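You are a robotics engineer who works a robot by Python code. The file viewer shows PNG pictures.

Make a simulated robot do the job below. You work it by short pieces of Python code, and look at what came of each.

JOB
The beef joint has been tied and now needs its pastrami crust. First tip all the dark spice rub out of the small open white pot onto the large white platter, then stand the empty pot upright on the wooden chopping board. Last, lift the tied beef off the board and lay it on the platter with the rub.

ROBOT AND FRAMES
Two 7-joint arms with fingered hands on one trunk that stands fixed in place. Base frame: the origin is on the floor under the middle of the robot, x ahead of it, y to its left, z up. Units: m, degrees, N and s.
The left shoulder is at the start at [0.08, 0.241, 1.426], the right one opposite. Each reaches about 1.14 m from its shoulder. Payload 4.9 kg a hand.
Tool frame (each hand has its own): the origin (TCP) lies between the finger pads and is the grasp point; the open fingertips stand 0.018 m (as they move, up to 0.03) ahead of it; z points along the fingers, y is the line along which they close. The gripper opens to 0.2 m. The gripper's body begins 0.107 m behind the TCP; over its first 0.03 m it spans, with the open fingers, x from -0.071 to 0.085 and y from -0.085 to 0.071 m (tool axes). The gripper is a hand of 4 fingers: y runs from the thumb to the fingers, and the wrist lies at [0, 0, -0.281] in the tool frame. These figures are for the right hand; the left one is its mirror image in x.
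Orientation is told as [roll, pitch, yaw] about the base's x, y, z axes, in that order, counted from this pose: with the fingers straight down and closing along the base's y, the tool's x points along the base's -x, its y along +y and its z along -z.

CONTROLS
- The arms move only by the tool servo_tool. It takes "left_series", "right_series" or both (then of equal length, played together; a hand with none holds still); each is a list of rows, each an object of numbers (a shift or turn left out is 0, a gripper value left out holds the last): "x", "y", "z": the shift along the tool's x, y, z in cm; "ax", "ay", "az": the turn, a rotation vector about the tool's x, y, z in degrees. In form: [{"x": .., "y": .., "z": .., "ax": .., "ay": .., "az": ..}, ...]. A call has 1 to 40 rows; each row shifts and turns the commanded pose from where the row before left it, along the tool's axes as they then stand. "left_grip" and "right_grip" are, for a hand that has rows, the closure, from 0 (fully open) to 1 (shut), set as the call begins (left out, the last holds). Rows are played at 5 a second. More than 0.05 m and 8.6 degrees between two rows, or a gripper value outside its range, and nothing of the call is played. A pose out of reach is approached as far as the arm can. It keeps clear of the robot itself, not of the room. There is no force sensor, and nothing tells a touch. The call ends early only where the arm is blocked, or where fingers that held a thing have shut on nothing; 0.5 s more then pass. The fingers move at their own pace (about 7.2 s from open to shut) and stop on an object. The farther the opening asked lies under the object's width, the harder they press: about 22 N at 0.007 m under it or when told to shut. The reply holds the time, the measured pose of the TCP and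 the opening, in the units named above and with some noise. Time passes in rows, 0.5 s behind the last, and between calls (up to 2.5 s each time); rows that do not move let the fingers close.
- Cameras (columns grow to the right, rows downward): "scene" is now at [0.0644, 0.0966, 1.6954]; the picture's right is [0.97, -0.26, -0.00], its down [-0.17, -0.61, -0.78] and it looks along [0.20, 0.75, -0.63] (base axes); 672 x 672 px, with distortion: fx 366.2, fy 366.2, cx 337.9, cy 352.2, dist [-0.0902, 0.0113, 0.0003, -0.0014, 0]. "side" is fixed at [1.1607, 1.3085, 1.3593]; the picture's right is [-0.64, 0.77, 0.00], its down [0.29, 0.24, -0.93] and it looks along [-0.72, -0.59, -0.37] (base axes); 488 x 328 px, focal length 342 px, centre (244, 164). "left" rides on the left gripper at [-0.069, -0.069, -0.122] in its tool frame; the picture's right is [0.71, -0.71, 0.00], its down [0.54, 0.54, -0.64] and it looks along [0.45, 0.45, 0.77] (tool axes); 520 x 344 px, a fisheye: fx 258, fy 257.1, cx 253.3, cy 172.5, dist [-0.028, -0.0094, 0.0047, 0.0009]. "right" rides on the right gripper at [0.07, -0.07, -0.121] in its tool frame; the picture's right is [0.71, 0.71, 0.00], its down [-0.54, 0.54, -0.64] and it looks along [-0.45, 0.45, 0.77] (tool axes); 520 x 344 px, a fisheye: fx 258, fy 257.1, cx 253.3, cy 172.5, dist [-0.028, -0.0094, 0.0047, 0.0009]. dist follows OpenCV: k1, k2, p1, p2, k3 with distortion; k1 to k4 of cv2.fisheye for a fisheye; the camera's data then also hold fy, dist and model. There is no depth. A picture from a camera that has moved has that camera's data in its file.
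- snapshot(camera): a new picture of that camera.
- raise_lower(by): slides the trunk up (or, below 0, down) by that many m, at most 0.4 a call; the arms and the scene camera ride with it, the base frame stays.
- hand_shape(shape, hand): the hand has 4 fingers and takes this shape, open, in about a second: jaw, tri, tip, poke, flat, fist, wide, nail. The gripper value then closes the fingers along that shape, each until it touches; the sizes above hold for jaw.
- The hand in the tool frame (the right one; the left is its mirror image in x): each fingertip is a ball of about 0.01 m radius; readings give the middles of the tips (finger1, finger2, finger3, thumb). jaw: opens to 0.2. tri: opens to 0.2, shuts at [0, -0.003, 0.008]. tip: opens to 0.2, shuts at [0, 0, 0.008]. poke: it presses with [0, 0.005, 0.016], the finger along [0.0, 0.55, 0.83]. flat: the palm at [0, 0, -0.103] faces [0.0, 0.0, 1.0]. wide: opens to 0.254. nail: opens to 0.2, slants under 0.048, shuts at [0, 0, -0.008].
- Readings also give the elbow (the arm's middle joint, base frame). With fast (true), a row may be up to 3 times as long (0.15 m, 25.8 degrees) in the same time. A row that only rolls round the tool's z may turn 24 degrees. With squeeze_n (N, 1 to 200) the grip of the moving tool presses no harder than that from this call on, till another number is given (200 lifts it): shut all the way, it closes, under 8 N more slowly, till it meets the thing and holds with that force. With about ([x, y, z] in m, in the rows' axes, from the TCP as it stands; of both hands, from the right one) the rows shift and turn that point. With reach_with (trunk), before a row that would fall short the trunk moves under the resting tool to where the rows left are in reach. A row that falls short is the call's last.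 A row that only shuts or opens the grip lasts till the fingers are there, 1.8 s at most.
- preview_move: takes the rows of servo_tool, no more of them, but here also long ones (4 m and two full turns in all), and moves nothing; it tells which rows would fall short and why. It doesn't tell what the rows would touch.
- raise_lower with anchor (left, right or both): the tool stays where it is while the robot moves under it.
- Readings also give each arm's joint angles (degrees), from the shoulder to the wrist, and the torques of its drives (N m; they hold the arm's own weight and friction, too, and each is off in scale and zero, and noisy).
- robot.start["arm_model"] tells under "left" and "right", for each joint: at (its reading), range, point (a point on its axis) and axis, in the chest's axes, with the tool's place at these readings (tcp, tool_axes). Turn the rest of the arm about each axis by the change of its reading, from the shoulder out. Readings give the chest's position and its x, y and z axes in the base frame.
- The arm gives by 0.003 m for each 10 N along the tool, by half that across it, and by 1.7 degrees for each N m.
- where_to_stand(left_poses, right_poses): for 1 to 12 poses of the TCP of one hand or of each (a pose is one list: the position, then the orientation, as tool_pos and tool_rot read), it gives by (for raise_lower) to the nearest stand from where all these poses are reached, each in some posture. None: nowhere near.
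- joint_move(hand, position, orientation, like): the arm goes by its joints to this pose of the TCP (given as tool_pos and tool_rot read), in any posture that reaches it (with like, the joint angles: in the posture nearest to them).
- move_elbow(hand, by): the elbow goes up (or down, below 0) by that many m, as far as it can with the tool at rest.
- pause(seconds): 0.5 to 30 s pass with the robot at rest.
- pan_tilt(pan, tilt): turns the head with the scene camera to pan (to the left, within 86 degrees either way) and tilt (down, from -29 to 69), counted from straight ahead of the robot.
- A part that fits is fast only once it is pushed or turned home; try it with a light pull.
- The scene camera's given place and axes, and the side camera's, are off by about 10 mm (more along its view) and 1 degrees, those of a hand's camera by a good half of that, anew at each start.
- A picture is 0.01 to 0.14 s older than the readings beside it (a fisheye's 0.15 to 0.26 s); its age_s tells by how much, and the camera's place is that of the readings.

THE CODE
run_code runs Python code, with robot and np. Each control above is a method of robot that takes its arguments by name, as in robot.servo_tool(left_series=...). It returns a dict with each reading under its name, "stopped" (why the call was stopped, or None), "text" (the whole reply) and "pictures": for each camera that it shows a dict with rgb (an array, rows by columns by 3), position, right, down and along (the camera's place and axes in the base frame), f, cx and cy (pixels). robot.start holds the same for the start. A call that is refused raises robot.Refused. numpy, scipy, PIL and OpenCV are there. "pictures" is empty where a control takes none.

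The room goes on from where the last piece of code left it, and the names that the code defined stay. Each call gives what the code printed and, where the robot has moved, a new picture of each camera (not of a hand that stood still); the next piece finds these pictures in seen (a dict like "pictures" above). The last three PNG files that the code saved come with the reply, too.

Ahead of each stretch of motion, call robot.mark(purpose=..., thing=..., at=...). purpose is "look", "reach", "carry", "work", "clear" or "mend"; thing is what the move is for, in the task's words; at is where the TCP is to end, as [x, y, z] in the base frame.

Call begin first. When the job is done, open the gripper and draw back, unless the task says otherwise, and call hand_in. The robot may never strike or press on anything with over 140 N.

Request:
begin()

```text
The code runs in /workdir/runs/start0.
clock: 0.0
left_tool_pos: [0.4476, 0.6037, 1.3061]
left_tool_rot: [-0.1, 0.1, 0.0]
left_gripper_width: 0.2001
left_shape: jaw
left_fingertips: [[-0.1098, -0.0007, 0.008], [-0.0003, 0.1096, 0.0083], [0.1097, 0.0001, 0.0078], [-0.0003, -0.1094, 0.0081]]
left_joint angles: [-5.1, 85.6, 64.3, 114.7, -96.9, -115.2, -20.1]
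left_joint torques: [-2.39, 29.21, -12.9, -3.42, 0.43, -0.11, 0.01]
left_elbow: [0.5291, 0.2388, 1.4108]
right_tool_pos: [0.6706, 0.0944, 1.2612]
right_tool_rot: [0.0, 0.0, 0.0]
right_gripper_width: 0.1997
right_shape: jaw
right_fingertips: [[0.1089, 0.0007, 0.0082], [-0.0003, 0.1092, 0.008], [-0.1087, -0.0001, 0.007], [0.0003, -0.1103, 0.0075]]
right_joint angles: [7.1, 81.1, -63.5, 86.7, 78.2, -115.5, -15.3]
right_joint torques: [-0.2, 32.8, 11.26, 2.78, 0.23, -0.09, 0.03]
right_elbow: [0.5261, -0.2608, 1.3733]
trunk travel left (down, up): [-0.444, 0.396]
chest position: [0.008, 0.0021, 1.4258]
chest axes: [[1.0, 0.0, -0.0053], [0.0, 1.0, -0.0014], [0.0053, 0.0014, 1.0]]
head pan, tilt: [74.8, 38.8]
at 0 s; pictures: scene, right, left, side
```

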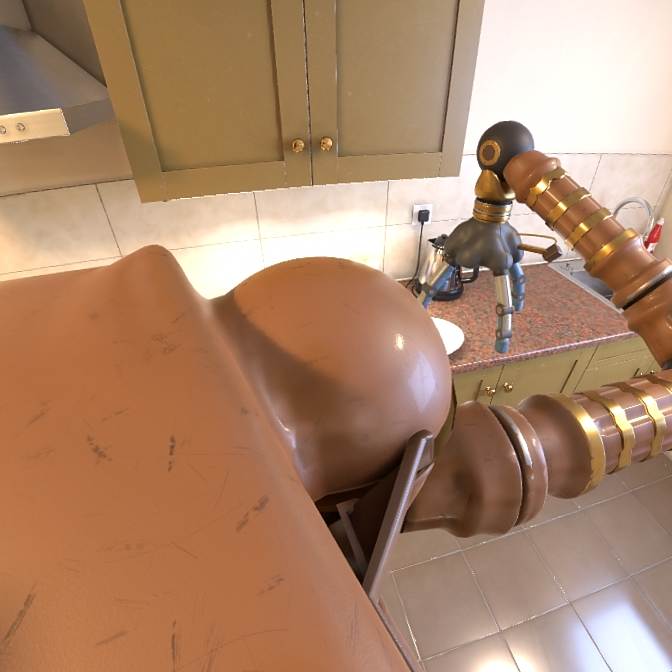

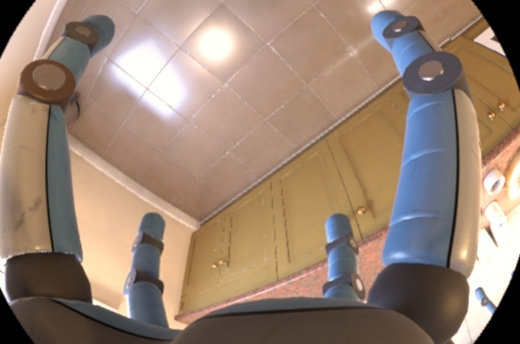

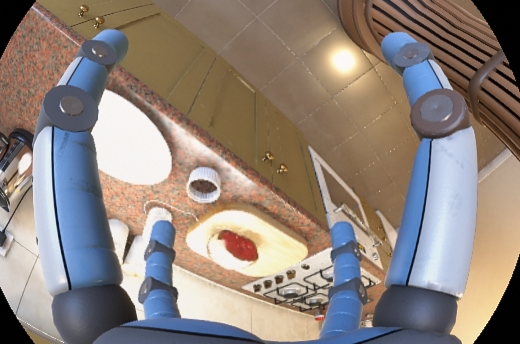

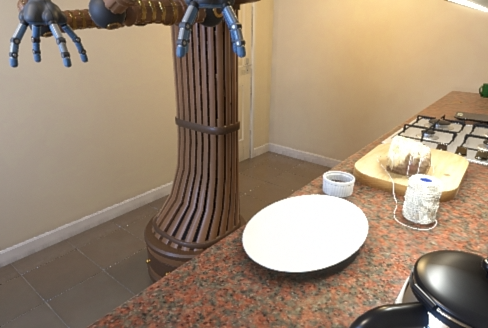

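```python
from PIL import Image
import cv2, os, json
S=robot.start
print([k for k in S.keys()])
for k,p in S['pictures'].items():
    print(k,{a:(b if a!='rgb' else b.shape) for a,b in p.items()})
print(json.dumps(S['arm_model']))
def save(rgb,name,scale=3,box=None):
    im=Image.fromarray(rgb)
    if box: im=im.crop(box)
    im=im.resize((int(im.width*scale),int(im.height*scale)),Image.LANCZOS); im.save(name)
save(S['pictures']['side']['rgb'],'side.png',5,(220,90,488,300))
save(S['pictures']['left']['rgb'],'left.png',5,(80,80,340,300))
print(os.listdir('.'))
```

```text
['stopped', 'text', 'clock', 'left_tool_pos', 'left_tool_rot', 'left_gripper_width', 'left_shape', 'left_fingertips', 'left_joint angles', 'left_joint torques', 'left_elbow', 'right_tool_pos', 'right_tool_rot', 'right_gripper_width', 'right_shape', 'right_fingertips', 'right_joint angles', 'right_joint torques', 'right_elbow', 'trunk travel left (down, up)', 'chest position', 'chest axes', 'head pan, tilt', 'pictures', 'arm_model']
scene {'position': array([0.0644, 0.0966, 1.6954]), 'right': array([ 0.9652, -0.2615, -0.0047]), 'down': array([-0.1681, -0.6062, -0.7773]), 'along': array([ 0.2005,  0.751 , -0.6291]), 'f': 366.2, 'cx': 337.9, 'cy': 352.2, 'fy': 366.2, 'dist': array([-0.0902,  0.0113,  0.0003, -0.0014,  0.    ]), 'model': 'radial', 'age_s': 0.05, 'rgb': (672, 672, 3)}
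right {'position': array([0.6007, 0.0272, 1.3828]), 'right': array([-0.7075,  0.7067, -0.0013]), 'down': array([0.5411, 0.5429, 0.6422]), 'along': array([ 0.4546,  0.4537, -0.7665]), 'f': 258.0, 'cx': 253.3, 'cy': 172.5, 'fy': 257.1, 'dist': array([-0.028 , -0.0094,  0.0047,  0.0009]), 'model': 'fisheye', 'age_s': 0.188, 'rgb': (344, 520, 3)}
left {'position': array([0.5155, 0.5356, 1.428 ]), 'right': array([-0.7076, -0.7066,  0.0031]), 'down': array([-0.5398,  0.5431,  0.6431]), 'along': array([-0.4562,  0.4534, -0.7657]), 'f': 258.0, 'cx': 253.3, 'cy': 172.5, 'fy': 257.1, 'dist': array([-0.028 , -0.0094,  0.0047,  0.0009]), 'model': 'fisheye', 'age_s': 0.206, 'rgb': (344, 520, 3)}
side {'position': array([1.1607, 1.3085, 1.3593]), 'right': array([-0.6371,  0.7708,  0.    ]), 'down': array([ 0.2867,  0.237 , -0.9282]), 'along': array([-0.7154, -0.5914, -0.372 ]), 'f': 341.6, 'cx': 244.0, 'cy': 164.0, 'age_s': 0.037, 'rgb': (328, 488, 3)}
{"left": {"at": [-5.1, 85.65, 64.28, 114.67, -96.88, -115.23, -20.11], "range": [[-107.0, 107.0], [-66.0, 124.0], [-147.0, 147.0], [2.0, 147.0], [-164.0, 164.0], [-115.0, 115.0], [-172.0, 172.0]], "point": [[0.0719, 0.2388, 0.1112], [0.0725, 0.2389, 0.0009], [0.2058, 0.227, -0.0086], [0.5214, 0.2364, -0.0128], [0.5192, 0.3607, 0.0481], [0.431, 0.599, 0.1673], [0.4316, 0.5991, 0.0973]], "axis": [[-0.0053, -0.0014, 1.0], [-0.0888, -0.996, -0.0019], [-0.9936, 0.0885, 0.0708], [0.0248, -0.4396, 0.8978], [0.3143, -0.8492, -0.4245], [0.9392, 0.3432, 0.0087], [-0.0089, -0.0012, 1.0]], "slides": [false, false, false, false, false, false, false], "tcp": [0.4334, 0.5993, -0.1134], "tool_axes": [[-1.0, 0.0007, -0.0089], [0.0007, 1.0, 0.0012], [0.0089, 0.0012, -1.0]]}, "right": {"at": [7.13, 81.07, -63.5, 86.67, 78.18, -115.49, -15.33], "range": [[-107.0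, 107.0], [-66.0, 124.0], [-147.0, 147.0], [2.0, 147.0], [-164.0, 164.0], [-115.0, 115.0], [-172.0, 172.0]], "point": [[0.0719, -0.2431, 0.1105], [0.0725, -0.243, 0.0002], [0.2041, -0.2594, -0.02], [0.5186, -0.2613, -0.0486], [0.5896, -0.1535, 0.0014], [0.6554, 0.0907, 0.1231], [0.656, 0.0908, 0.0531]], "axis": [[0.0053, 0.0014, -1.0], [-0.1241, -0.9923, -0.0021], [0.9811, -0.1224, -0.1502], [0.0777, -0.4613, 0.8839], [0.2342, 0.8702, 0.4335], [0.9645, -0.2641, 0.0091], [0.0097, 0.0011, -1.0]], "slides": [false, false, false, false, false, false, false], "tcp": [0.6581, 0.091, -0.1576], "tool_axes": [[-1.0, -0.0003, -0.0097], [-0.0003, 1.0, 0.0011], [0.0097, 0.0011, -1.0]]}}
['now.json', '.link', '.new', '.mark', '.shown', 'printed.txt', 'left.png', 'pics', 'side.png']
at 0 s; pictures: side.png, left.png
```

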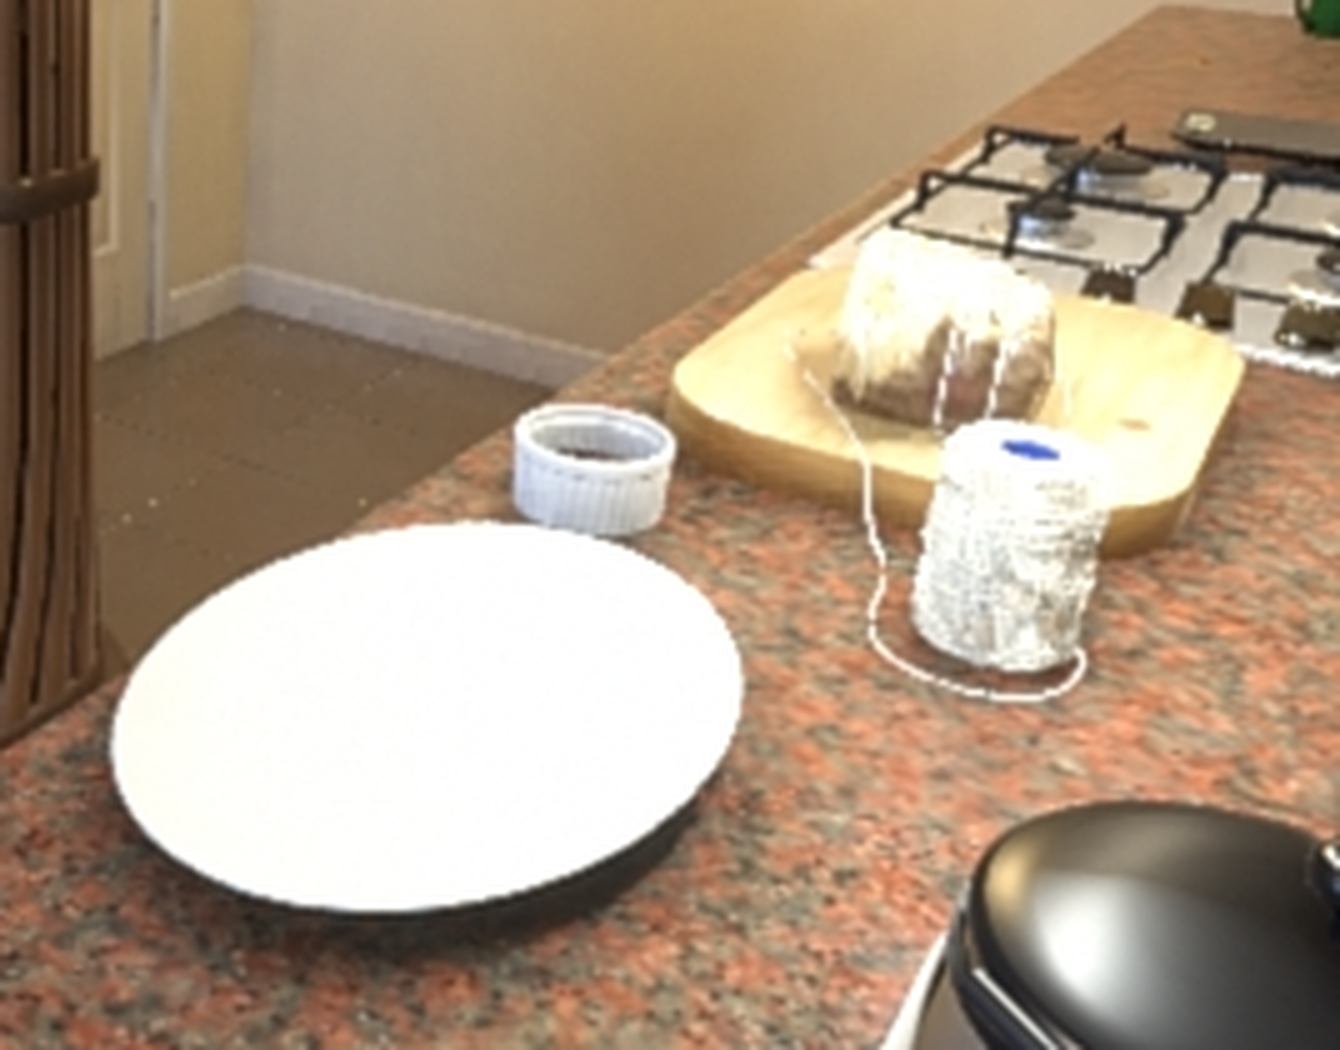

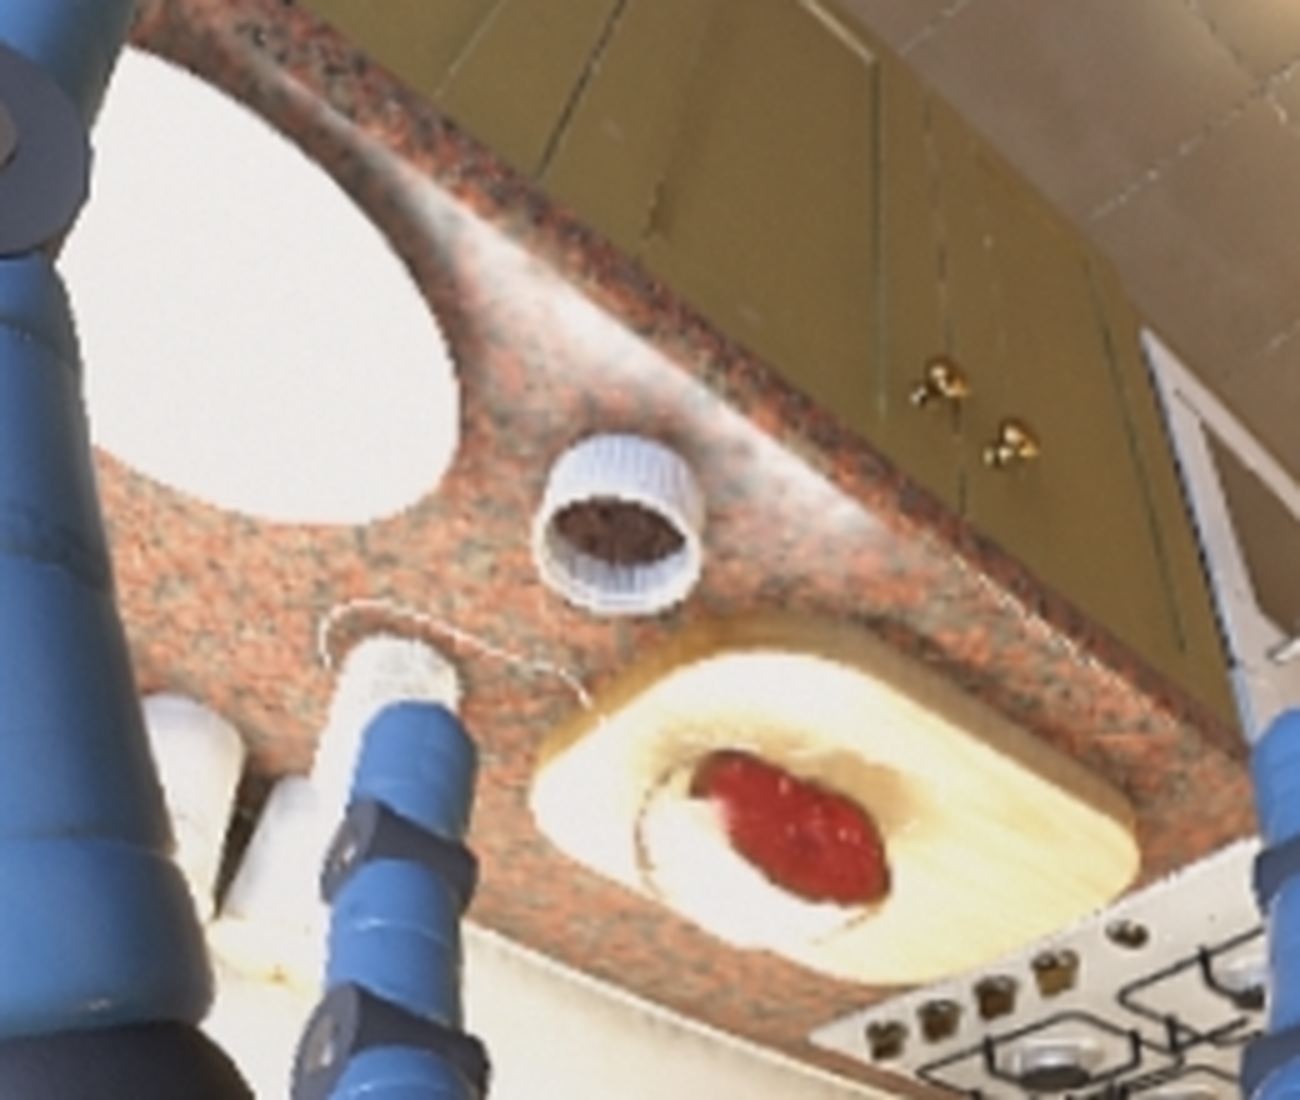

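```python
from scipy.spatial.transform import Rotation as Rot
from scipy.optimize import least_squares
def camR(p): return np.array([p['right'],p['down'],p['along']]).T
def Kof(p): return np.array([[p['f'],0,p['cx']],[0,p.get('fy',p['f']),p['cy']],[0,0,1.]])
def ray(p,uv):
    uv=np.array(uv,float).reshape(-1,1,2); K=Kof(p)
    m=p.get('model')
    if m=='fisheye': n=cv2.fisheye.undistortPoints(uv,K,np.array(p['dist'],float))
    elif m=='radial': n=cv2.undistortPoints(uv,K,np.array(p['dist'],float))
    else: n=cv2.undistortPoints(uv,K,None)
    n=n.reshape(-1,2); d=np.c_[n,np.ones(len(n))]@camR(p).T
    d/=np.linalg.norm(d,axis=1)[:,None]
    return d if len(d)>1 else d[0]
def proj(p,X):
    X=np.array(X,float).reshape(-1,3); Xc=(X-p['position'])@camR(p); K=Kof(p); m=p.get('model')
    if m=='fisheye':
        r=np.hypot(Xc[:,0],Xc[:,1]); th=np.arctan2(r,Xc[:,2]); k=p['dist']
        td=th*(1+k[0]*th**2+k[1]*th**4+k[2]*th**6+k[3]*th**8)
        uv=np.c_[K[0,0]*td*Xc[:,0]/np.maximum(r,1e-9)+K[0,2],K[1,1]*td*Xc[:,1]/np.maximum(r,1e-9)+K[1,2]]
    else:
        uv=cv2.projectPoints(Xc.reshape(-1,1,3),np.zeros(3),np.zeros(3),K,np.array(p['dist'],float) if m else None)[0].reshape(-1,2)
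    return uv if len(uv)>1 else uv[0]
def onz(p,uv,z):
    d=np.atleast_2d(ray(p,uv)); t=(z-p['position'][2])/d[:,2]; X=p['position']+d*t[:,None]
    return X if len(X)>1 else X[0]
def tri(obs):
    A=np.zeros((3,3));b=np.zeros(3)
    for p,uv in obs:
        d=ray(p,uv);M=np.eye(3)-np.outer(d,d);A+=M;b+=M@p['position']
    X=np.linalg.solve(A,b)
    return X,[round(float(np.linalg.norm(np.cross(X-p['position'],ray(p,uv)))),4) for p,uv in obs]
np.set_printoptions(precision=4,suppress=True,linewidth=160)
P0=S['pictures']; sd=P0['side']; lf=P0['left']; sc=P0['scene']; rt=P0['right']
s=lambda x,y:(220+x/5-.5,90+y/5-.5); l=lambda x,y:(80+x/5-.5,80+y/5-.5)
print('pot rim',tri([(sd,s(595,436)),(lf,l(617,548))]))
print('beef',tri([(sd,s(950,310)),(lf,l(760,870))]))
print('string on the board edge',tri([(sd,s(862,450)),(lf,l(600,715))]))
print('string loop',tri([(sd,s(1040,695)),(lf,l(325,630))]))
for z in [0.88,0.9,0.92]:
    print(z,'edge side',onz(sd,[s(0,750),s(560,385),s(1160,8)],z).tolist())
    print(z,'edge left',onz(lf,[l(400,175),l(880,515),l(1110,680)],z).tolist())
    print(z,'edge scene',onz(sc,[(455,366),(630,331)],z).tolist())
save(sc['rgb'],'scene.png',4,(380,180,672,420))
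save(rt['rgb'],'right.png',6,(400,120,520,320))
```

```text
pot rim (array([0.2881, 0.9433, 0.9575]), [0.0009, 0.0009])
beef (array([0.0756, 1.0698, 1.0028]), [0.0021, 0.0021])
string on the board edge (array([0.2082, 1.0674, 0.9548]), [0.0013, 0.0013])
string loop (array([0.3497, 1.197 , 0.909 ]), [0.008, 0.008])
0.88 edge side [[0.657158281092525, 0.8149561419050967, 0.88], [0.051642433929412146, 0.8122015458628069, 0.88], [-2.0460614542609568, 0.8296104868217868, 0.8799999999999999]]
0.88 edge left [[0.4859865126626044, 0.8905463875321644, 0.88], [0.15794941029252874, 0.8822463455160972, 0.88], [-0.05664332068245126, 0.8796623833650143, 0.88]]
0.88 edge scene [[0.6894914540155835, 0.8912692608059952, 0.88], [1.5042615569873272, 0.8854078144968682, 0.88]]
0.9 edge side [[0.678169827886077, 0.8355505027686436, 0.9], [0.09792065492129964, 0.8329108491858694, 0.9], [-1.9122512537910648, 0.8495933582250088, 0.9]]
0.9 edge left [[0.4870636472369619, 0.8775921398120123, 0.9], [0.17099870188769195, 0.8695950190374075, 0.9], [-0.03576217759185074, 0.8671053620743203, 0.9]]
0.9 edge scene [[0.6741593114103449, 0.8717777410413156, 0.9], [1.4689448643950453, 0.8660600633441367, 0.9]]
0.92 edge side [[0.6991813746796292, 0.8561448636321907, 0.92], [0.14419887591318736, 0.853620152508932, 0.92], [-1.778441053321173, 0.8695762296282308, 0.92]]
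0.92 edge left [[0.4881407818113194, 0.8646378920918605, 0.92], [0.18404799348285517, 0.8569436925587178, 0.92], [-0.014881034501250334, 0.8545483407836263, 0.92]]
0.92 edge scene [[0.6588271688051061, 0.8522862212766357, 0.92], [1.4336281718027637, 0.846712312191405, 0.92]]
at 0 s; pictures: scene.png, right.png
```

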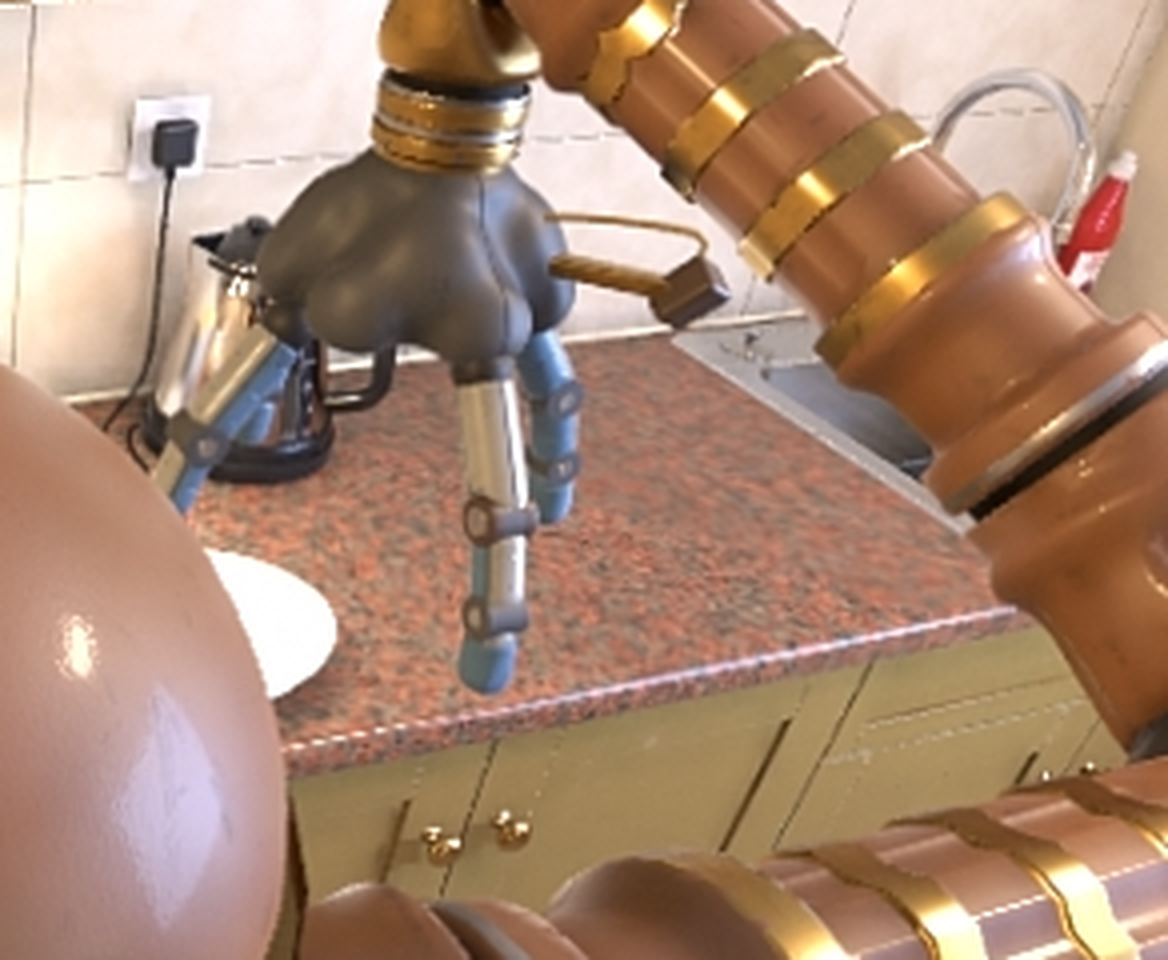

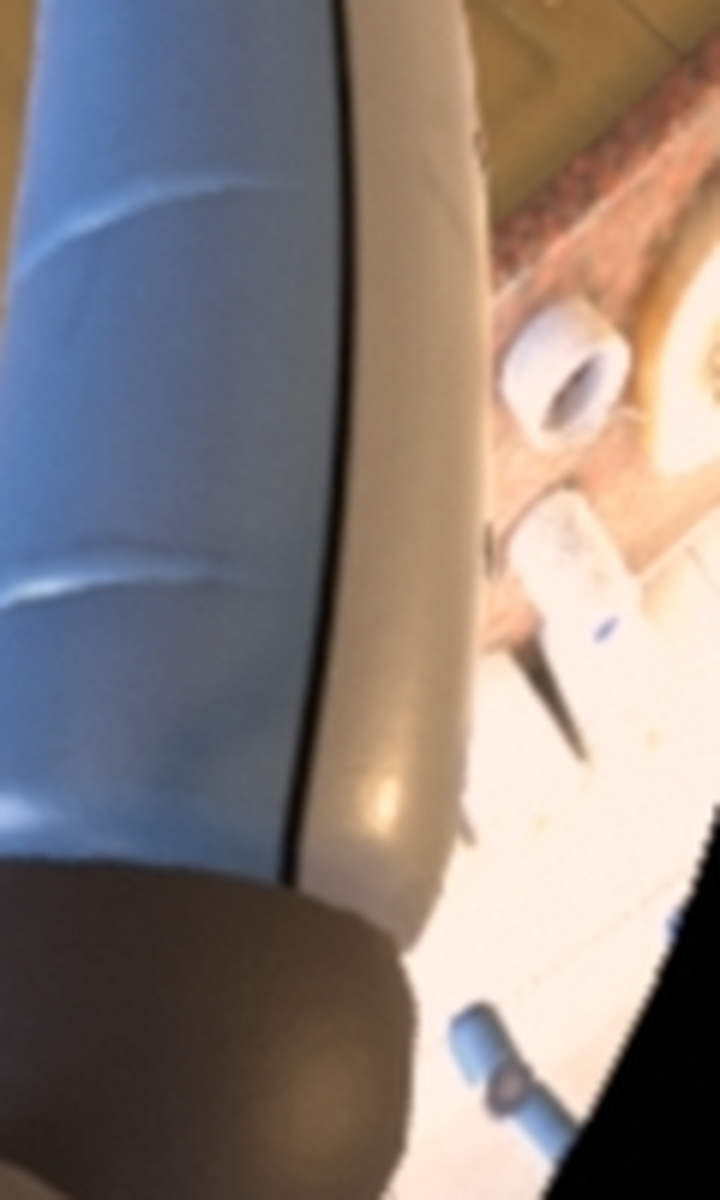

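```python
def ony(p,uv,y):
    d=np.atleast_2d(ray(p,uv)); t=(y-p['position'][1])/d[:,1]; return p['position']+d*t[:,None]
c=lambda x,y:(380+x/4-.5,180+y/4-.5)
print('wall',onz(sc,[c(100,402),c(650,338)],0.915))
for y in [1.1,1.13,1.16]: print('cab',ony(sc,[(140,202),(311,185),(458,177)],y).tolist())
for y in [0.95,1.0]: print('hood',ony(sc,[(0,143),(68,135)],y).tolist())
pl_s=[s(112,740),s(140,655),s(250,570),s(400,527),s(500,522),s(620,550),s(710,610),s(744,685),s(715,765),s(620,850),s(500,898),s(370,911),s(250,890),s(150,825)]
pl_l=[l(135,48),l(250,105),l(350,195),l(420,290),l(460,400),l(440,480),l(370,522),l(290,522),l(190,495),l(100,448)]
pr_s=[s(514,432),s(540,410),s(590,404),s(650,418),s(677,447),s(650,466),s(600,468),s(540,456)]
pr_l=[l(535,540),l(560,592),l(620,614),l(680,600),l(702,555),l(675,505),l(610,483),l(555,497)]
def fitc(X):
    A=np.c_[2*X[:,:2],np.ones(len(X))];q=np.linalg.lstsq(A,(X[:,:2]**2).sum(1),rcond=None)[0];r=np.sqrt(q[2]+q[0]**2+q[1]**2)
    return q[:2],round(r,4),np.round(np.linalg.norm(X[:,:2]-q[:2],axis=1).std(),4)
for z in [0.93,0.94,0.95,0.96]:
    print(z,'platter',fitc(onz(sd,pl_s,z)),fitc(onz(lf,pl_l,z)))
    print(z,'pot',fitc(onz(sd,pr_s,z)),fitc(onz(lf,pr_l,z)))
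print('pot base',onz(sd,[s(590,537)],0.91),onz(lf,[l(620,434)],0.91))
bd_s=[s(672,378),s(720,425),s(860,465),s(1110,508),s(1190,490),s(1243,365),s(1200,328),s(1060,293),s(830,266),s(790,278)]
bd_l=[l(532,800),l(570,745),l(700,665),l(770,650),l(850,680),l(1100,810),l(1140,860),l(1110,900),l(950,975),l(860,980),l(600,865)]
print(onz(sd,bd_s,0.95));print(onz(lf,bd_l,0.95))
print('spool',onz(sd,[s(1000,625)],0.912), tri([(sd,s(1030,448)),(rt,(400+605/6-.5,120+628/6-.5))]))
print('beef base', onz(sd,[s(832,400),s(930,423),s(1040,415)],0.95), onz(lf,[l(700,765),l(750,750),l(860,815),l(888,870)],0.96))
```

```text
wall [[0.7385 1.4478 0.915 ]
 [1.493  1.4364 0.915 ]]
cab [[-0.17030423173866893, 1.1, 1.4406195697394593], [0.261471639027052, 1.1, 1.4412208771894208], [0.7019224314126158, 1.1, 1.4384546741731117]]
cab [[-0.17732149997881247, 1.13, 1.4330020563770751], [0.2673637550035435, 1.13, 1.4336213419250026], [0.7209832974106011, 1.13, 1.4307724340148433]]
cab [[-0.18433876821895606, 1.16, 1.425384543014691], [0.27325587098003495, 1.16, 1.426021806660584], [0.7400441634085864, 1.16, 1.4230901938565748]]
hood [[-0.3512211713141611, 0.95, 1.6181443632766737], [-0.22816972475545932, 0.95, 1.6174448524026444]]
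hood [[-0.37557207190674147, 1.0, 1.613618019433029], [-0.24531114289205758, 1.0, 1.6128775247955809]]
0.93 platter (array([0.5402, 0.9807]), np.float64(0.1571), np.float64(0.0168)) (array([0.5218, 1.001 ]), np.float64(0.1364), np.float64(0.011))
0.93 pot (array([0.2295, 0.9181]), np.float64(0.0494), np.float64(0.0012)) (array([0.2721, 0.9705]), np.float64(0.0485), np.float64(0.0014))
0.94 platter (array([0.5547, 0.9883]), np.float64(0.1534), np.float64(0.0164)) (array([0.5216, 0.9917]), np.float64(0.1336), np.float64(0.0107))
0.94 pot (array([0.2512, 0.9272]), np.float64(0.0482), np.float64(0.0012)) (array([0.277 , 0.9618]), np.float64(0.0475), np.float64(0.0013))
0.95 platter (array([0.5692, 0.996 ]), np.float64(0.1498), np.float64(0.016)) (array([0.5215, 0.9824]), np.float64(0.1309), np.float64(0.0105))
0.95 pot (array([0.2729, 0.9363]), np.float64(0.0471), np.float64(0.0011)) (array([0.2819, 0.9531]), np.float64(0.0466), np.float64(0.0013))
0.96 platter (array([0.5836, 1.0036]), np.float64(0.1461), np.float64(0.0156)) (array([0.5214, 0.973 ]), np.float64(0.1282), np.float64(0.0103))
0.96 pot (array([0.2946, 0.9453]), np.float64(0.0459), np.float64(0.0011)) (array([0.2867, 0.9443]), np.float64(0.0456), np.float64(0.0013))
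pot base [0.3211 0.9603 0.91  ] [0.3138 0.9187 0.91  ]
[[ 0.1571  0.9345  0.95  ]
 [ 0.2109  0.9871  0.95  ]
 [ 0.2157  1.0703  0.95  ]
 [ 0.1862  1.1919  0.95  ]
 [ 0.1335  1.2208  0.95  ]
 [-0.1015  1.212   0.95  ]
 [-0.1629  1.1775  0.95  ]
 [-0.1818  1.0852  0.95  ]
 [-0.1386  0.9347  0.95  ]
 [-0.0906  0.9214  0.95  ]]
[[ 0.1837  1.1809  0.95  ]
 [ 0.2015  1.1101  0.95  ]
 [ 0.1937  0.991   0.95  ]
 [ 0.1745  0.9529  0.95  ]
 [ 0.1249  0.9398  0.95  ]
 [-0.0872  0.9219  0.95  ]
 [-0.1606  0.9415  0.95  ]
 [-0.19    0.9898  0.95  ]
 [-0.1916  1.15    0.95  ]
 [-0.1461  1.206   0.95  ]
 [ 0.1044  1.2129  0.95  ]]
spool [0.282  1.1676 0.912 ] (array([0.2907, 1.1656, 1.0156]), [0.0013, 0.0013])
beef base [[0.1289 1.0257 0.95  ]
 [0.1277 1.0831 0.95  ]
 [0.0724 1.1309 0.95  ]] [[ 0.1405  1.0545  0.96  ]
 [ 0.1294  1.0207  0.96  ]
 [ 0.0344  1.0233  0.96  ]
 [-0.0267  1.0582  0.96  ]]
at 0 s; pictures: none, as the robot has not moved
```

```python
def topdown(p,z,x0=-0.3,x1=0.8,y0=0.8,y1=1.45,res=0.001,grid=0.1):
    xs=np.arange(x0,x1,res);ys=np.arange(y1,y0,-res);X,Y=np.meshgrid(xs,ys)
    uv=proj(p,np.c_[X.ravel(),Y.ravel(),np.full(X.size,z)]).reshape(*X.shape,2).astype(np.float32)
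    im=cv2.remap(np.ascontiguousarray(p['rgb']),uv[...,0],uv[...,1],cv2.INTER_CUBIC)
    for x in np.arange(np.ceil(x0/grid)*grid,x1,grid):
        u=int((x-x0)/res);cv2.line(im,(u,0),(u,im.shape[0]),(0,160,0),1);cv2.putText(im,'%.2f'%x,(u+2,12),0,0.4,(0,0,255),1)
    for y in np.arange(np.ceil(y0/grid)*grid,y1,grid):
        v=int((y1-y)/res);cv2.line(im,(0,v),(im.shape[1],v),(0,160,0),1);cv2.putText(im,'%.2f'%y,(2,v-2),0,0.4,(0,0,255),1)
    return im
Image.fromarray(np.vstack([topdown(sd,0.95),topdown(lf,0.95)])).save('td.png')
pl_c=[c(210,550),c(290,570),c(337,625),c(320,665),c(272,698)]
for z in [0.93,0.94,0.95]:
    X=np.vstack([onz(sd,pl_s,z)]); print(z,cv2.fitEllipse((X[:,:2]*1000).astype(np.float32)))
    X=np.vstack([onz(lf,pl_l,z),onz(sc,pl_c,z)]); print(z,cv2.fitEllipse((X[:,:2]*1000).astype(np.float32)))
```

```text
0.93 ((539.023681640625, 982.9874877929688), (259.3421936035156, 357.6543273925781), 91.61211395263672)
0.93 ((573.2880249023438, 1011.5838012695312), (259.21746826171875, 407.1577453613281), 96.61875915527344)
0.94 ((553.5048828125, 990.5698852539062), (253.3011016845703, 349.3232421875), 91.61210632324219)
0.94 ((570.3418579101562, 1001.1953735351562), (253.61593627929688, 394.6188049316406), 95.9068374633789)
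0.95 ((567.9860229492188, 998.1522216796875), (247.26004028320312, 340.9921569824219), 91.61212921142578)
0.95 ((567.3884887695312, 990.806884765625), (248.0406036376953, 382.08441162109375), 95.12554168701172)
at 0 s; pictures: td.png
```

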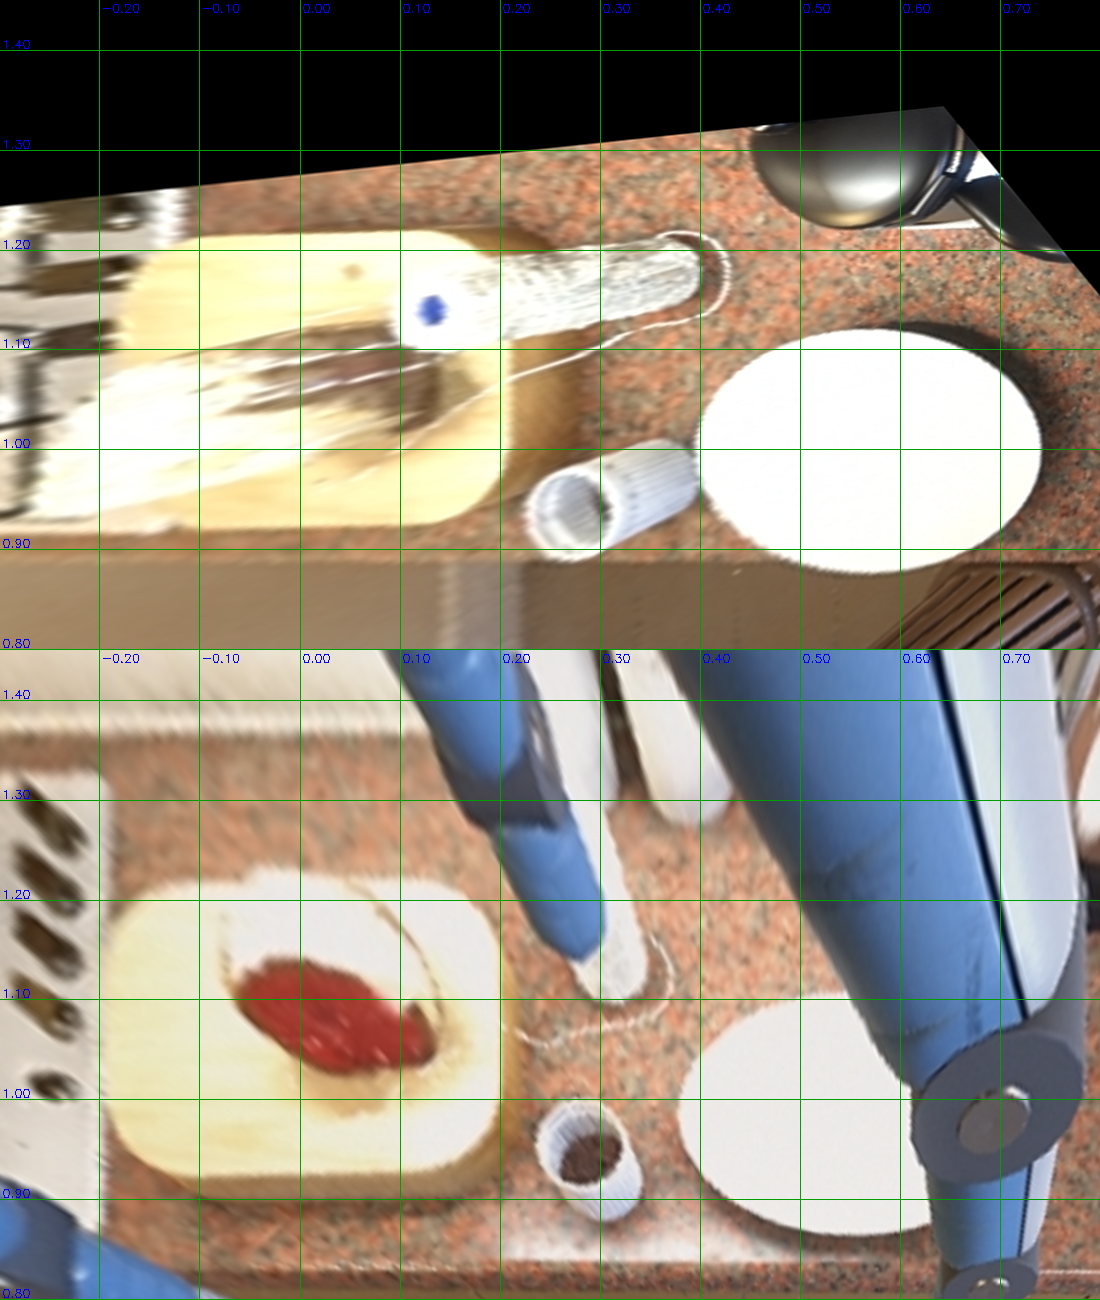

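```python
R0=np.diag([-1.,1,-1])
def Rof(rpy): return Rot.from_euler('xyz',rpy,degrees=True).as_matrix()@R0
def rpyof(R): return Rot.from_matrix(R@R0.T).as_euler('xyz',degrees=True)
def rot(ax,deg): ax=np.array(ax,float); return Rot.from_rotvec(ax/np.linalg.norm(ax)*np.radians(deg)).as_matrix()
def pose(r): return np.array(r['left_tool_pos'],float),Rof(r['left_tool_rot'])
def rows_of(start,poses):
    p,R=start;out=[]
    for q,Q in poses:
        d=R.T@(np.array(q)-p)*100;w=np.degrees(Rot.from_matrix(R.T@Q).as_rotvec())
        out.append(dict(zip(['x','y','z','ax','ay','az'],[float(v) for v in np.r_[d,w]])));p,R=np.array(q),Q
    return out
def ease(n): t=np.arange(1,n+1)/n; return t*t*(3-2*t)
def slerp(A,B,t): return A@Rot.from_rotvec(Rot.from_matrix(A.T@B).as_rotvec()*t).as_matrix()
def bez(P,t):
    P=[np.array(p,float) for p in P]
    while len(P)>1: P=[a*(1-t)+b*t for a,b in zip(P[:-1],P[1:])]
    return P[0]
def curve(start,ctrl,Rend,n): return [(bez([start[0]]+list(ctrl),t),slerp(start[1],Rend,t)) for t in ease(n)]
def lim(rows): return max(np.linalg.norm([r['x'],r['y'],r['z']]) for r in rows),max(np.linalg.norm([r['ax'],r['ay'],r['az']]) for r in rows)
last=S; cur=pose(S); hist=[]
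def show(r):
    for k in ['stopped','clock','left_tool_pos','left_tool_rot','left_gripper_width','left_fingertips','left_joint angles','left_joint torques','left_elbow','chest position']: print(k,r.get(k))
def go(poses,**kw):
    global last,cur
    rows=rows_of(cur,poses); r=robot.servo_tool(left_series=rows,**kw); last=r; hist.append(r)
    cur=(np.array(poses[-1][0]),poses[-1][1]) if not r['stopped'] else pose(r)
    show(r); return r
AZ=62.; yawg=AZ-45
Rg=Rof([0,0,yawg]); u=np.array([np.cos(np.radians(AZ)),np.sin(np.radians(AZ)),0]); kax=np.cross(u,[0,0,1.])
print('tool z at 90 tilt',(rot(kax,90)@Rg)[:,2])
pot=np.array([0.288,0.944])
seq=[(np.r_[pot,1.06],Rg),(np.r_[pot,0.95],Rg),(np.r_[pot,1.03],Rg),([0.57,1.0,1.03],rot(kax,30)@Rg),([0.58,1.01,1.03],rot(kax,60)@Rg),([0.58,1.02,1.05],rot(kax,90)@Rg),([0.58,1.02,1.11],rot(kax,125)@Rg),([0.5,0.98,1.1],rot(kax,60)@Rg),([0.2,0.93,1.1],Rg),([-0.11,1.0,1.08],Rg),([-0.11,1.0,0.99],Rg)]
print(robot.preview_move(left_series=rows_of(cur,seq))['text'])
M=S['arm_model']['left']; pt=np.array(M['point']); print(np.linalg.norm(pt[3]-pt[1]),np.linalg.norm(pt[5]-pt[3]))
```

```text
tool z at 90 tilt [ 0.4695  0.8829 -0.    ]
every row is in reach
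left fingertips at the last pose, as now bent (base frame): [[-0.006, 1.031, 0.983], [-0.143, 1.104, 0.983], [-0.216, 0.967, 0.983], [-0.079, 0.894, 0.983]]
0.4491159649800928 0.4148336172491328
at 0 s; pictures: scene, side
```

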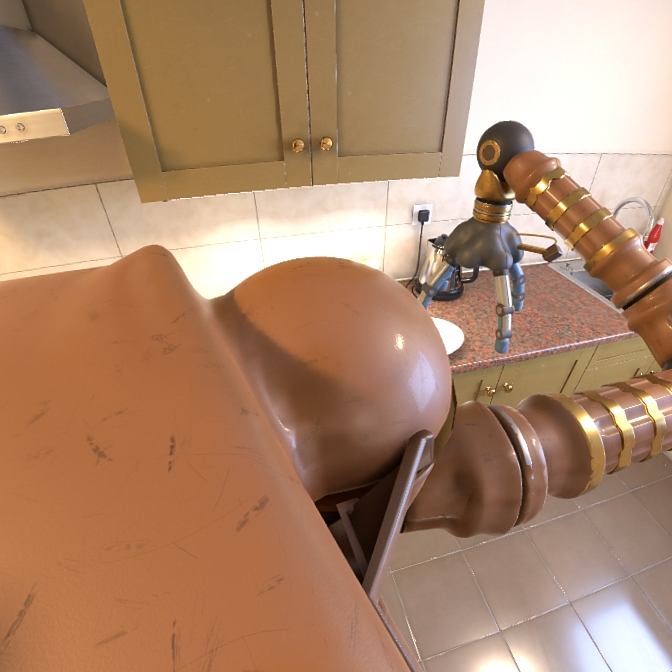

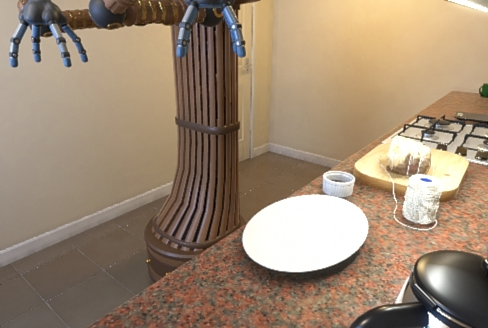

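```python
robot.mark(purpose='reach',thing='small open white pot',at=[0.288,0.944,0.945])
ps=curve(cur,[[0.31,0.90,1.22],[0.288,0.944,1.05]],Rg,17)
print(lim(rows_of(cur,ps)))
r=go(ps,left_grip=0.36)
```

```text
(np.float64(4.358129095822604), np.float64(1.4983136668043842))
stopped None
clock 4.6
left_tool_pos [0.2879, 0.9428, 1.0525]
left_tool_rot [-0.1, 0.1, 17.1]
left_gripper_width 0.1275
left_fingertips [[-0.0731, 0.0, 0.0082], [-0.0009, 0.073, 0.0081], [0.0723, -0.0001, 0.0083], [0.0002, -0.0734, 0.0075]]
left_joint angles [37.7, 83.1, 92.5, 75.1, -83.7, -85.8, -6.2]
left_joint torques [-1.52, 37.33, -14.62, -1.14, 0.43, -0.24, 0.12]
left_elbow [0.4052, 0.5447, 1.3693]
chest position [0.0067, 0.0039, 1.4276]
at 5 s; pictures: scene, left, side
```

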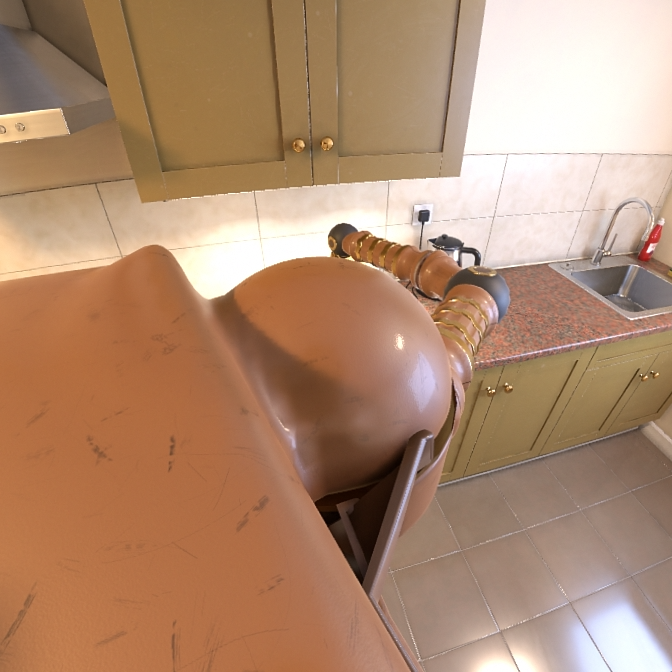

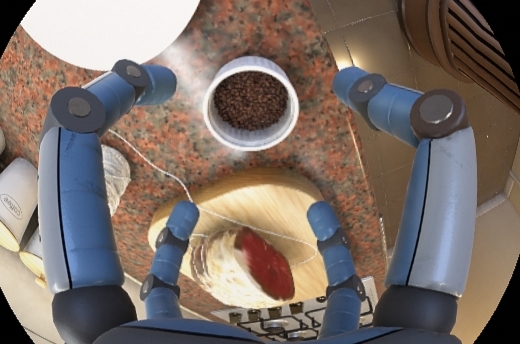

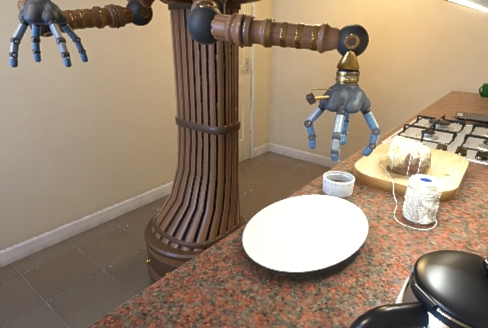

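```python
P1=dict(seen); l1=P1['left']; s1=P1['side']
save(l1['rgb'],'left.png',6,(150,30,370,180))
save(l1['rgb'],'left2.png',5,(100,120,400,344))
save(s1['rgb'],'side.png',6,(280,60,460,230))
print(l1['position'])
```

```text
[0.3744 0.8971 1.173 ]
at 5 s; pictures: left.png, left2.png, side.png
```

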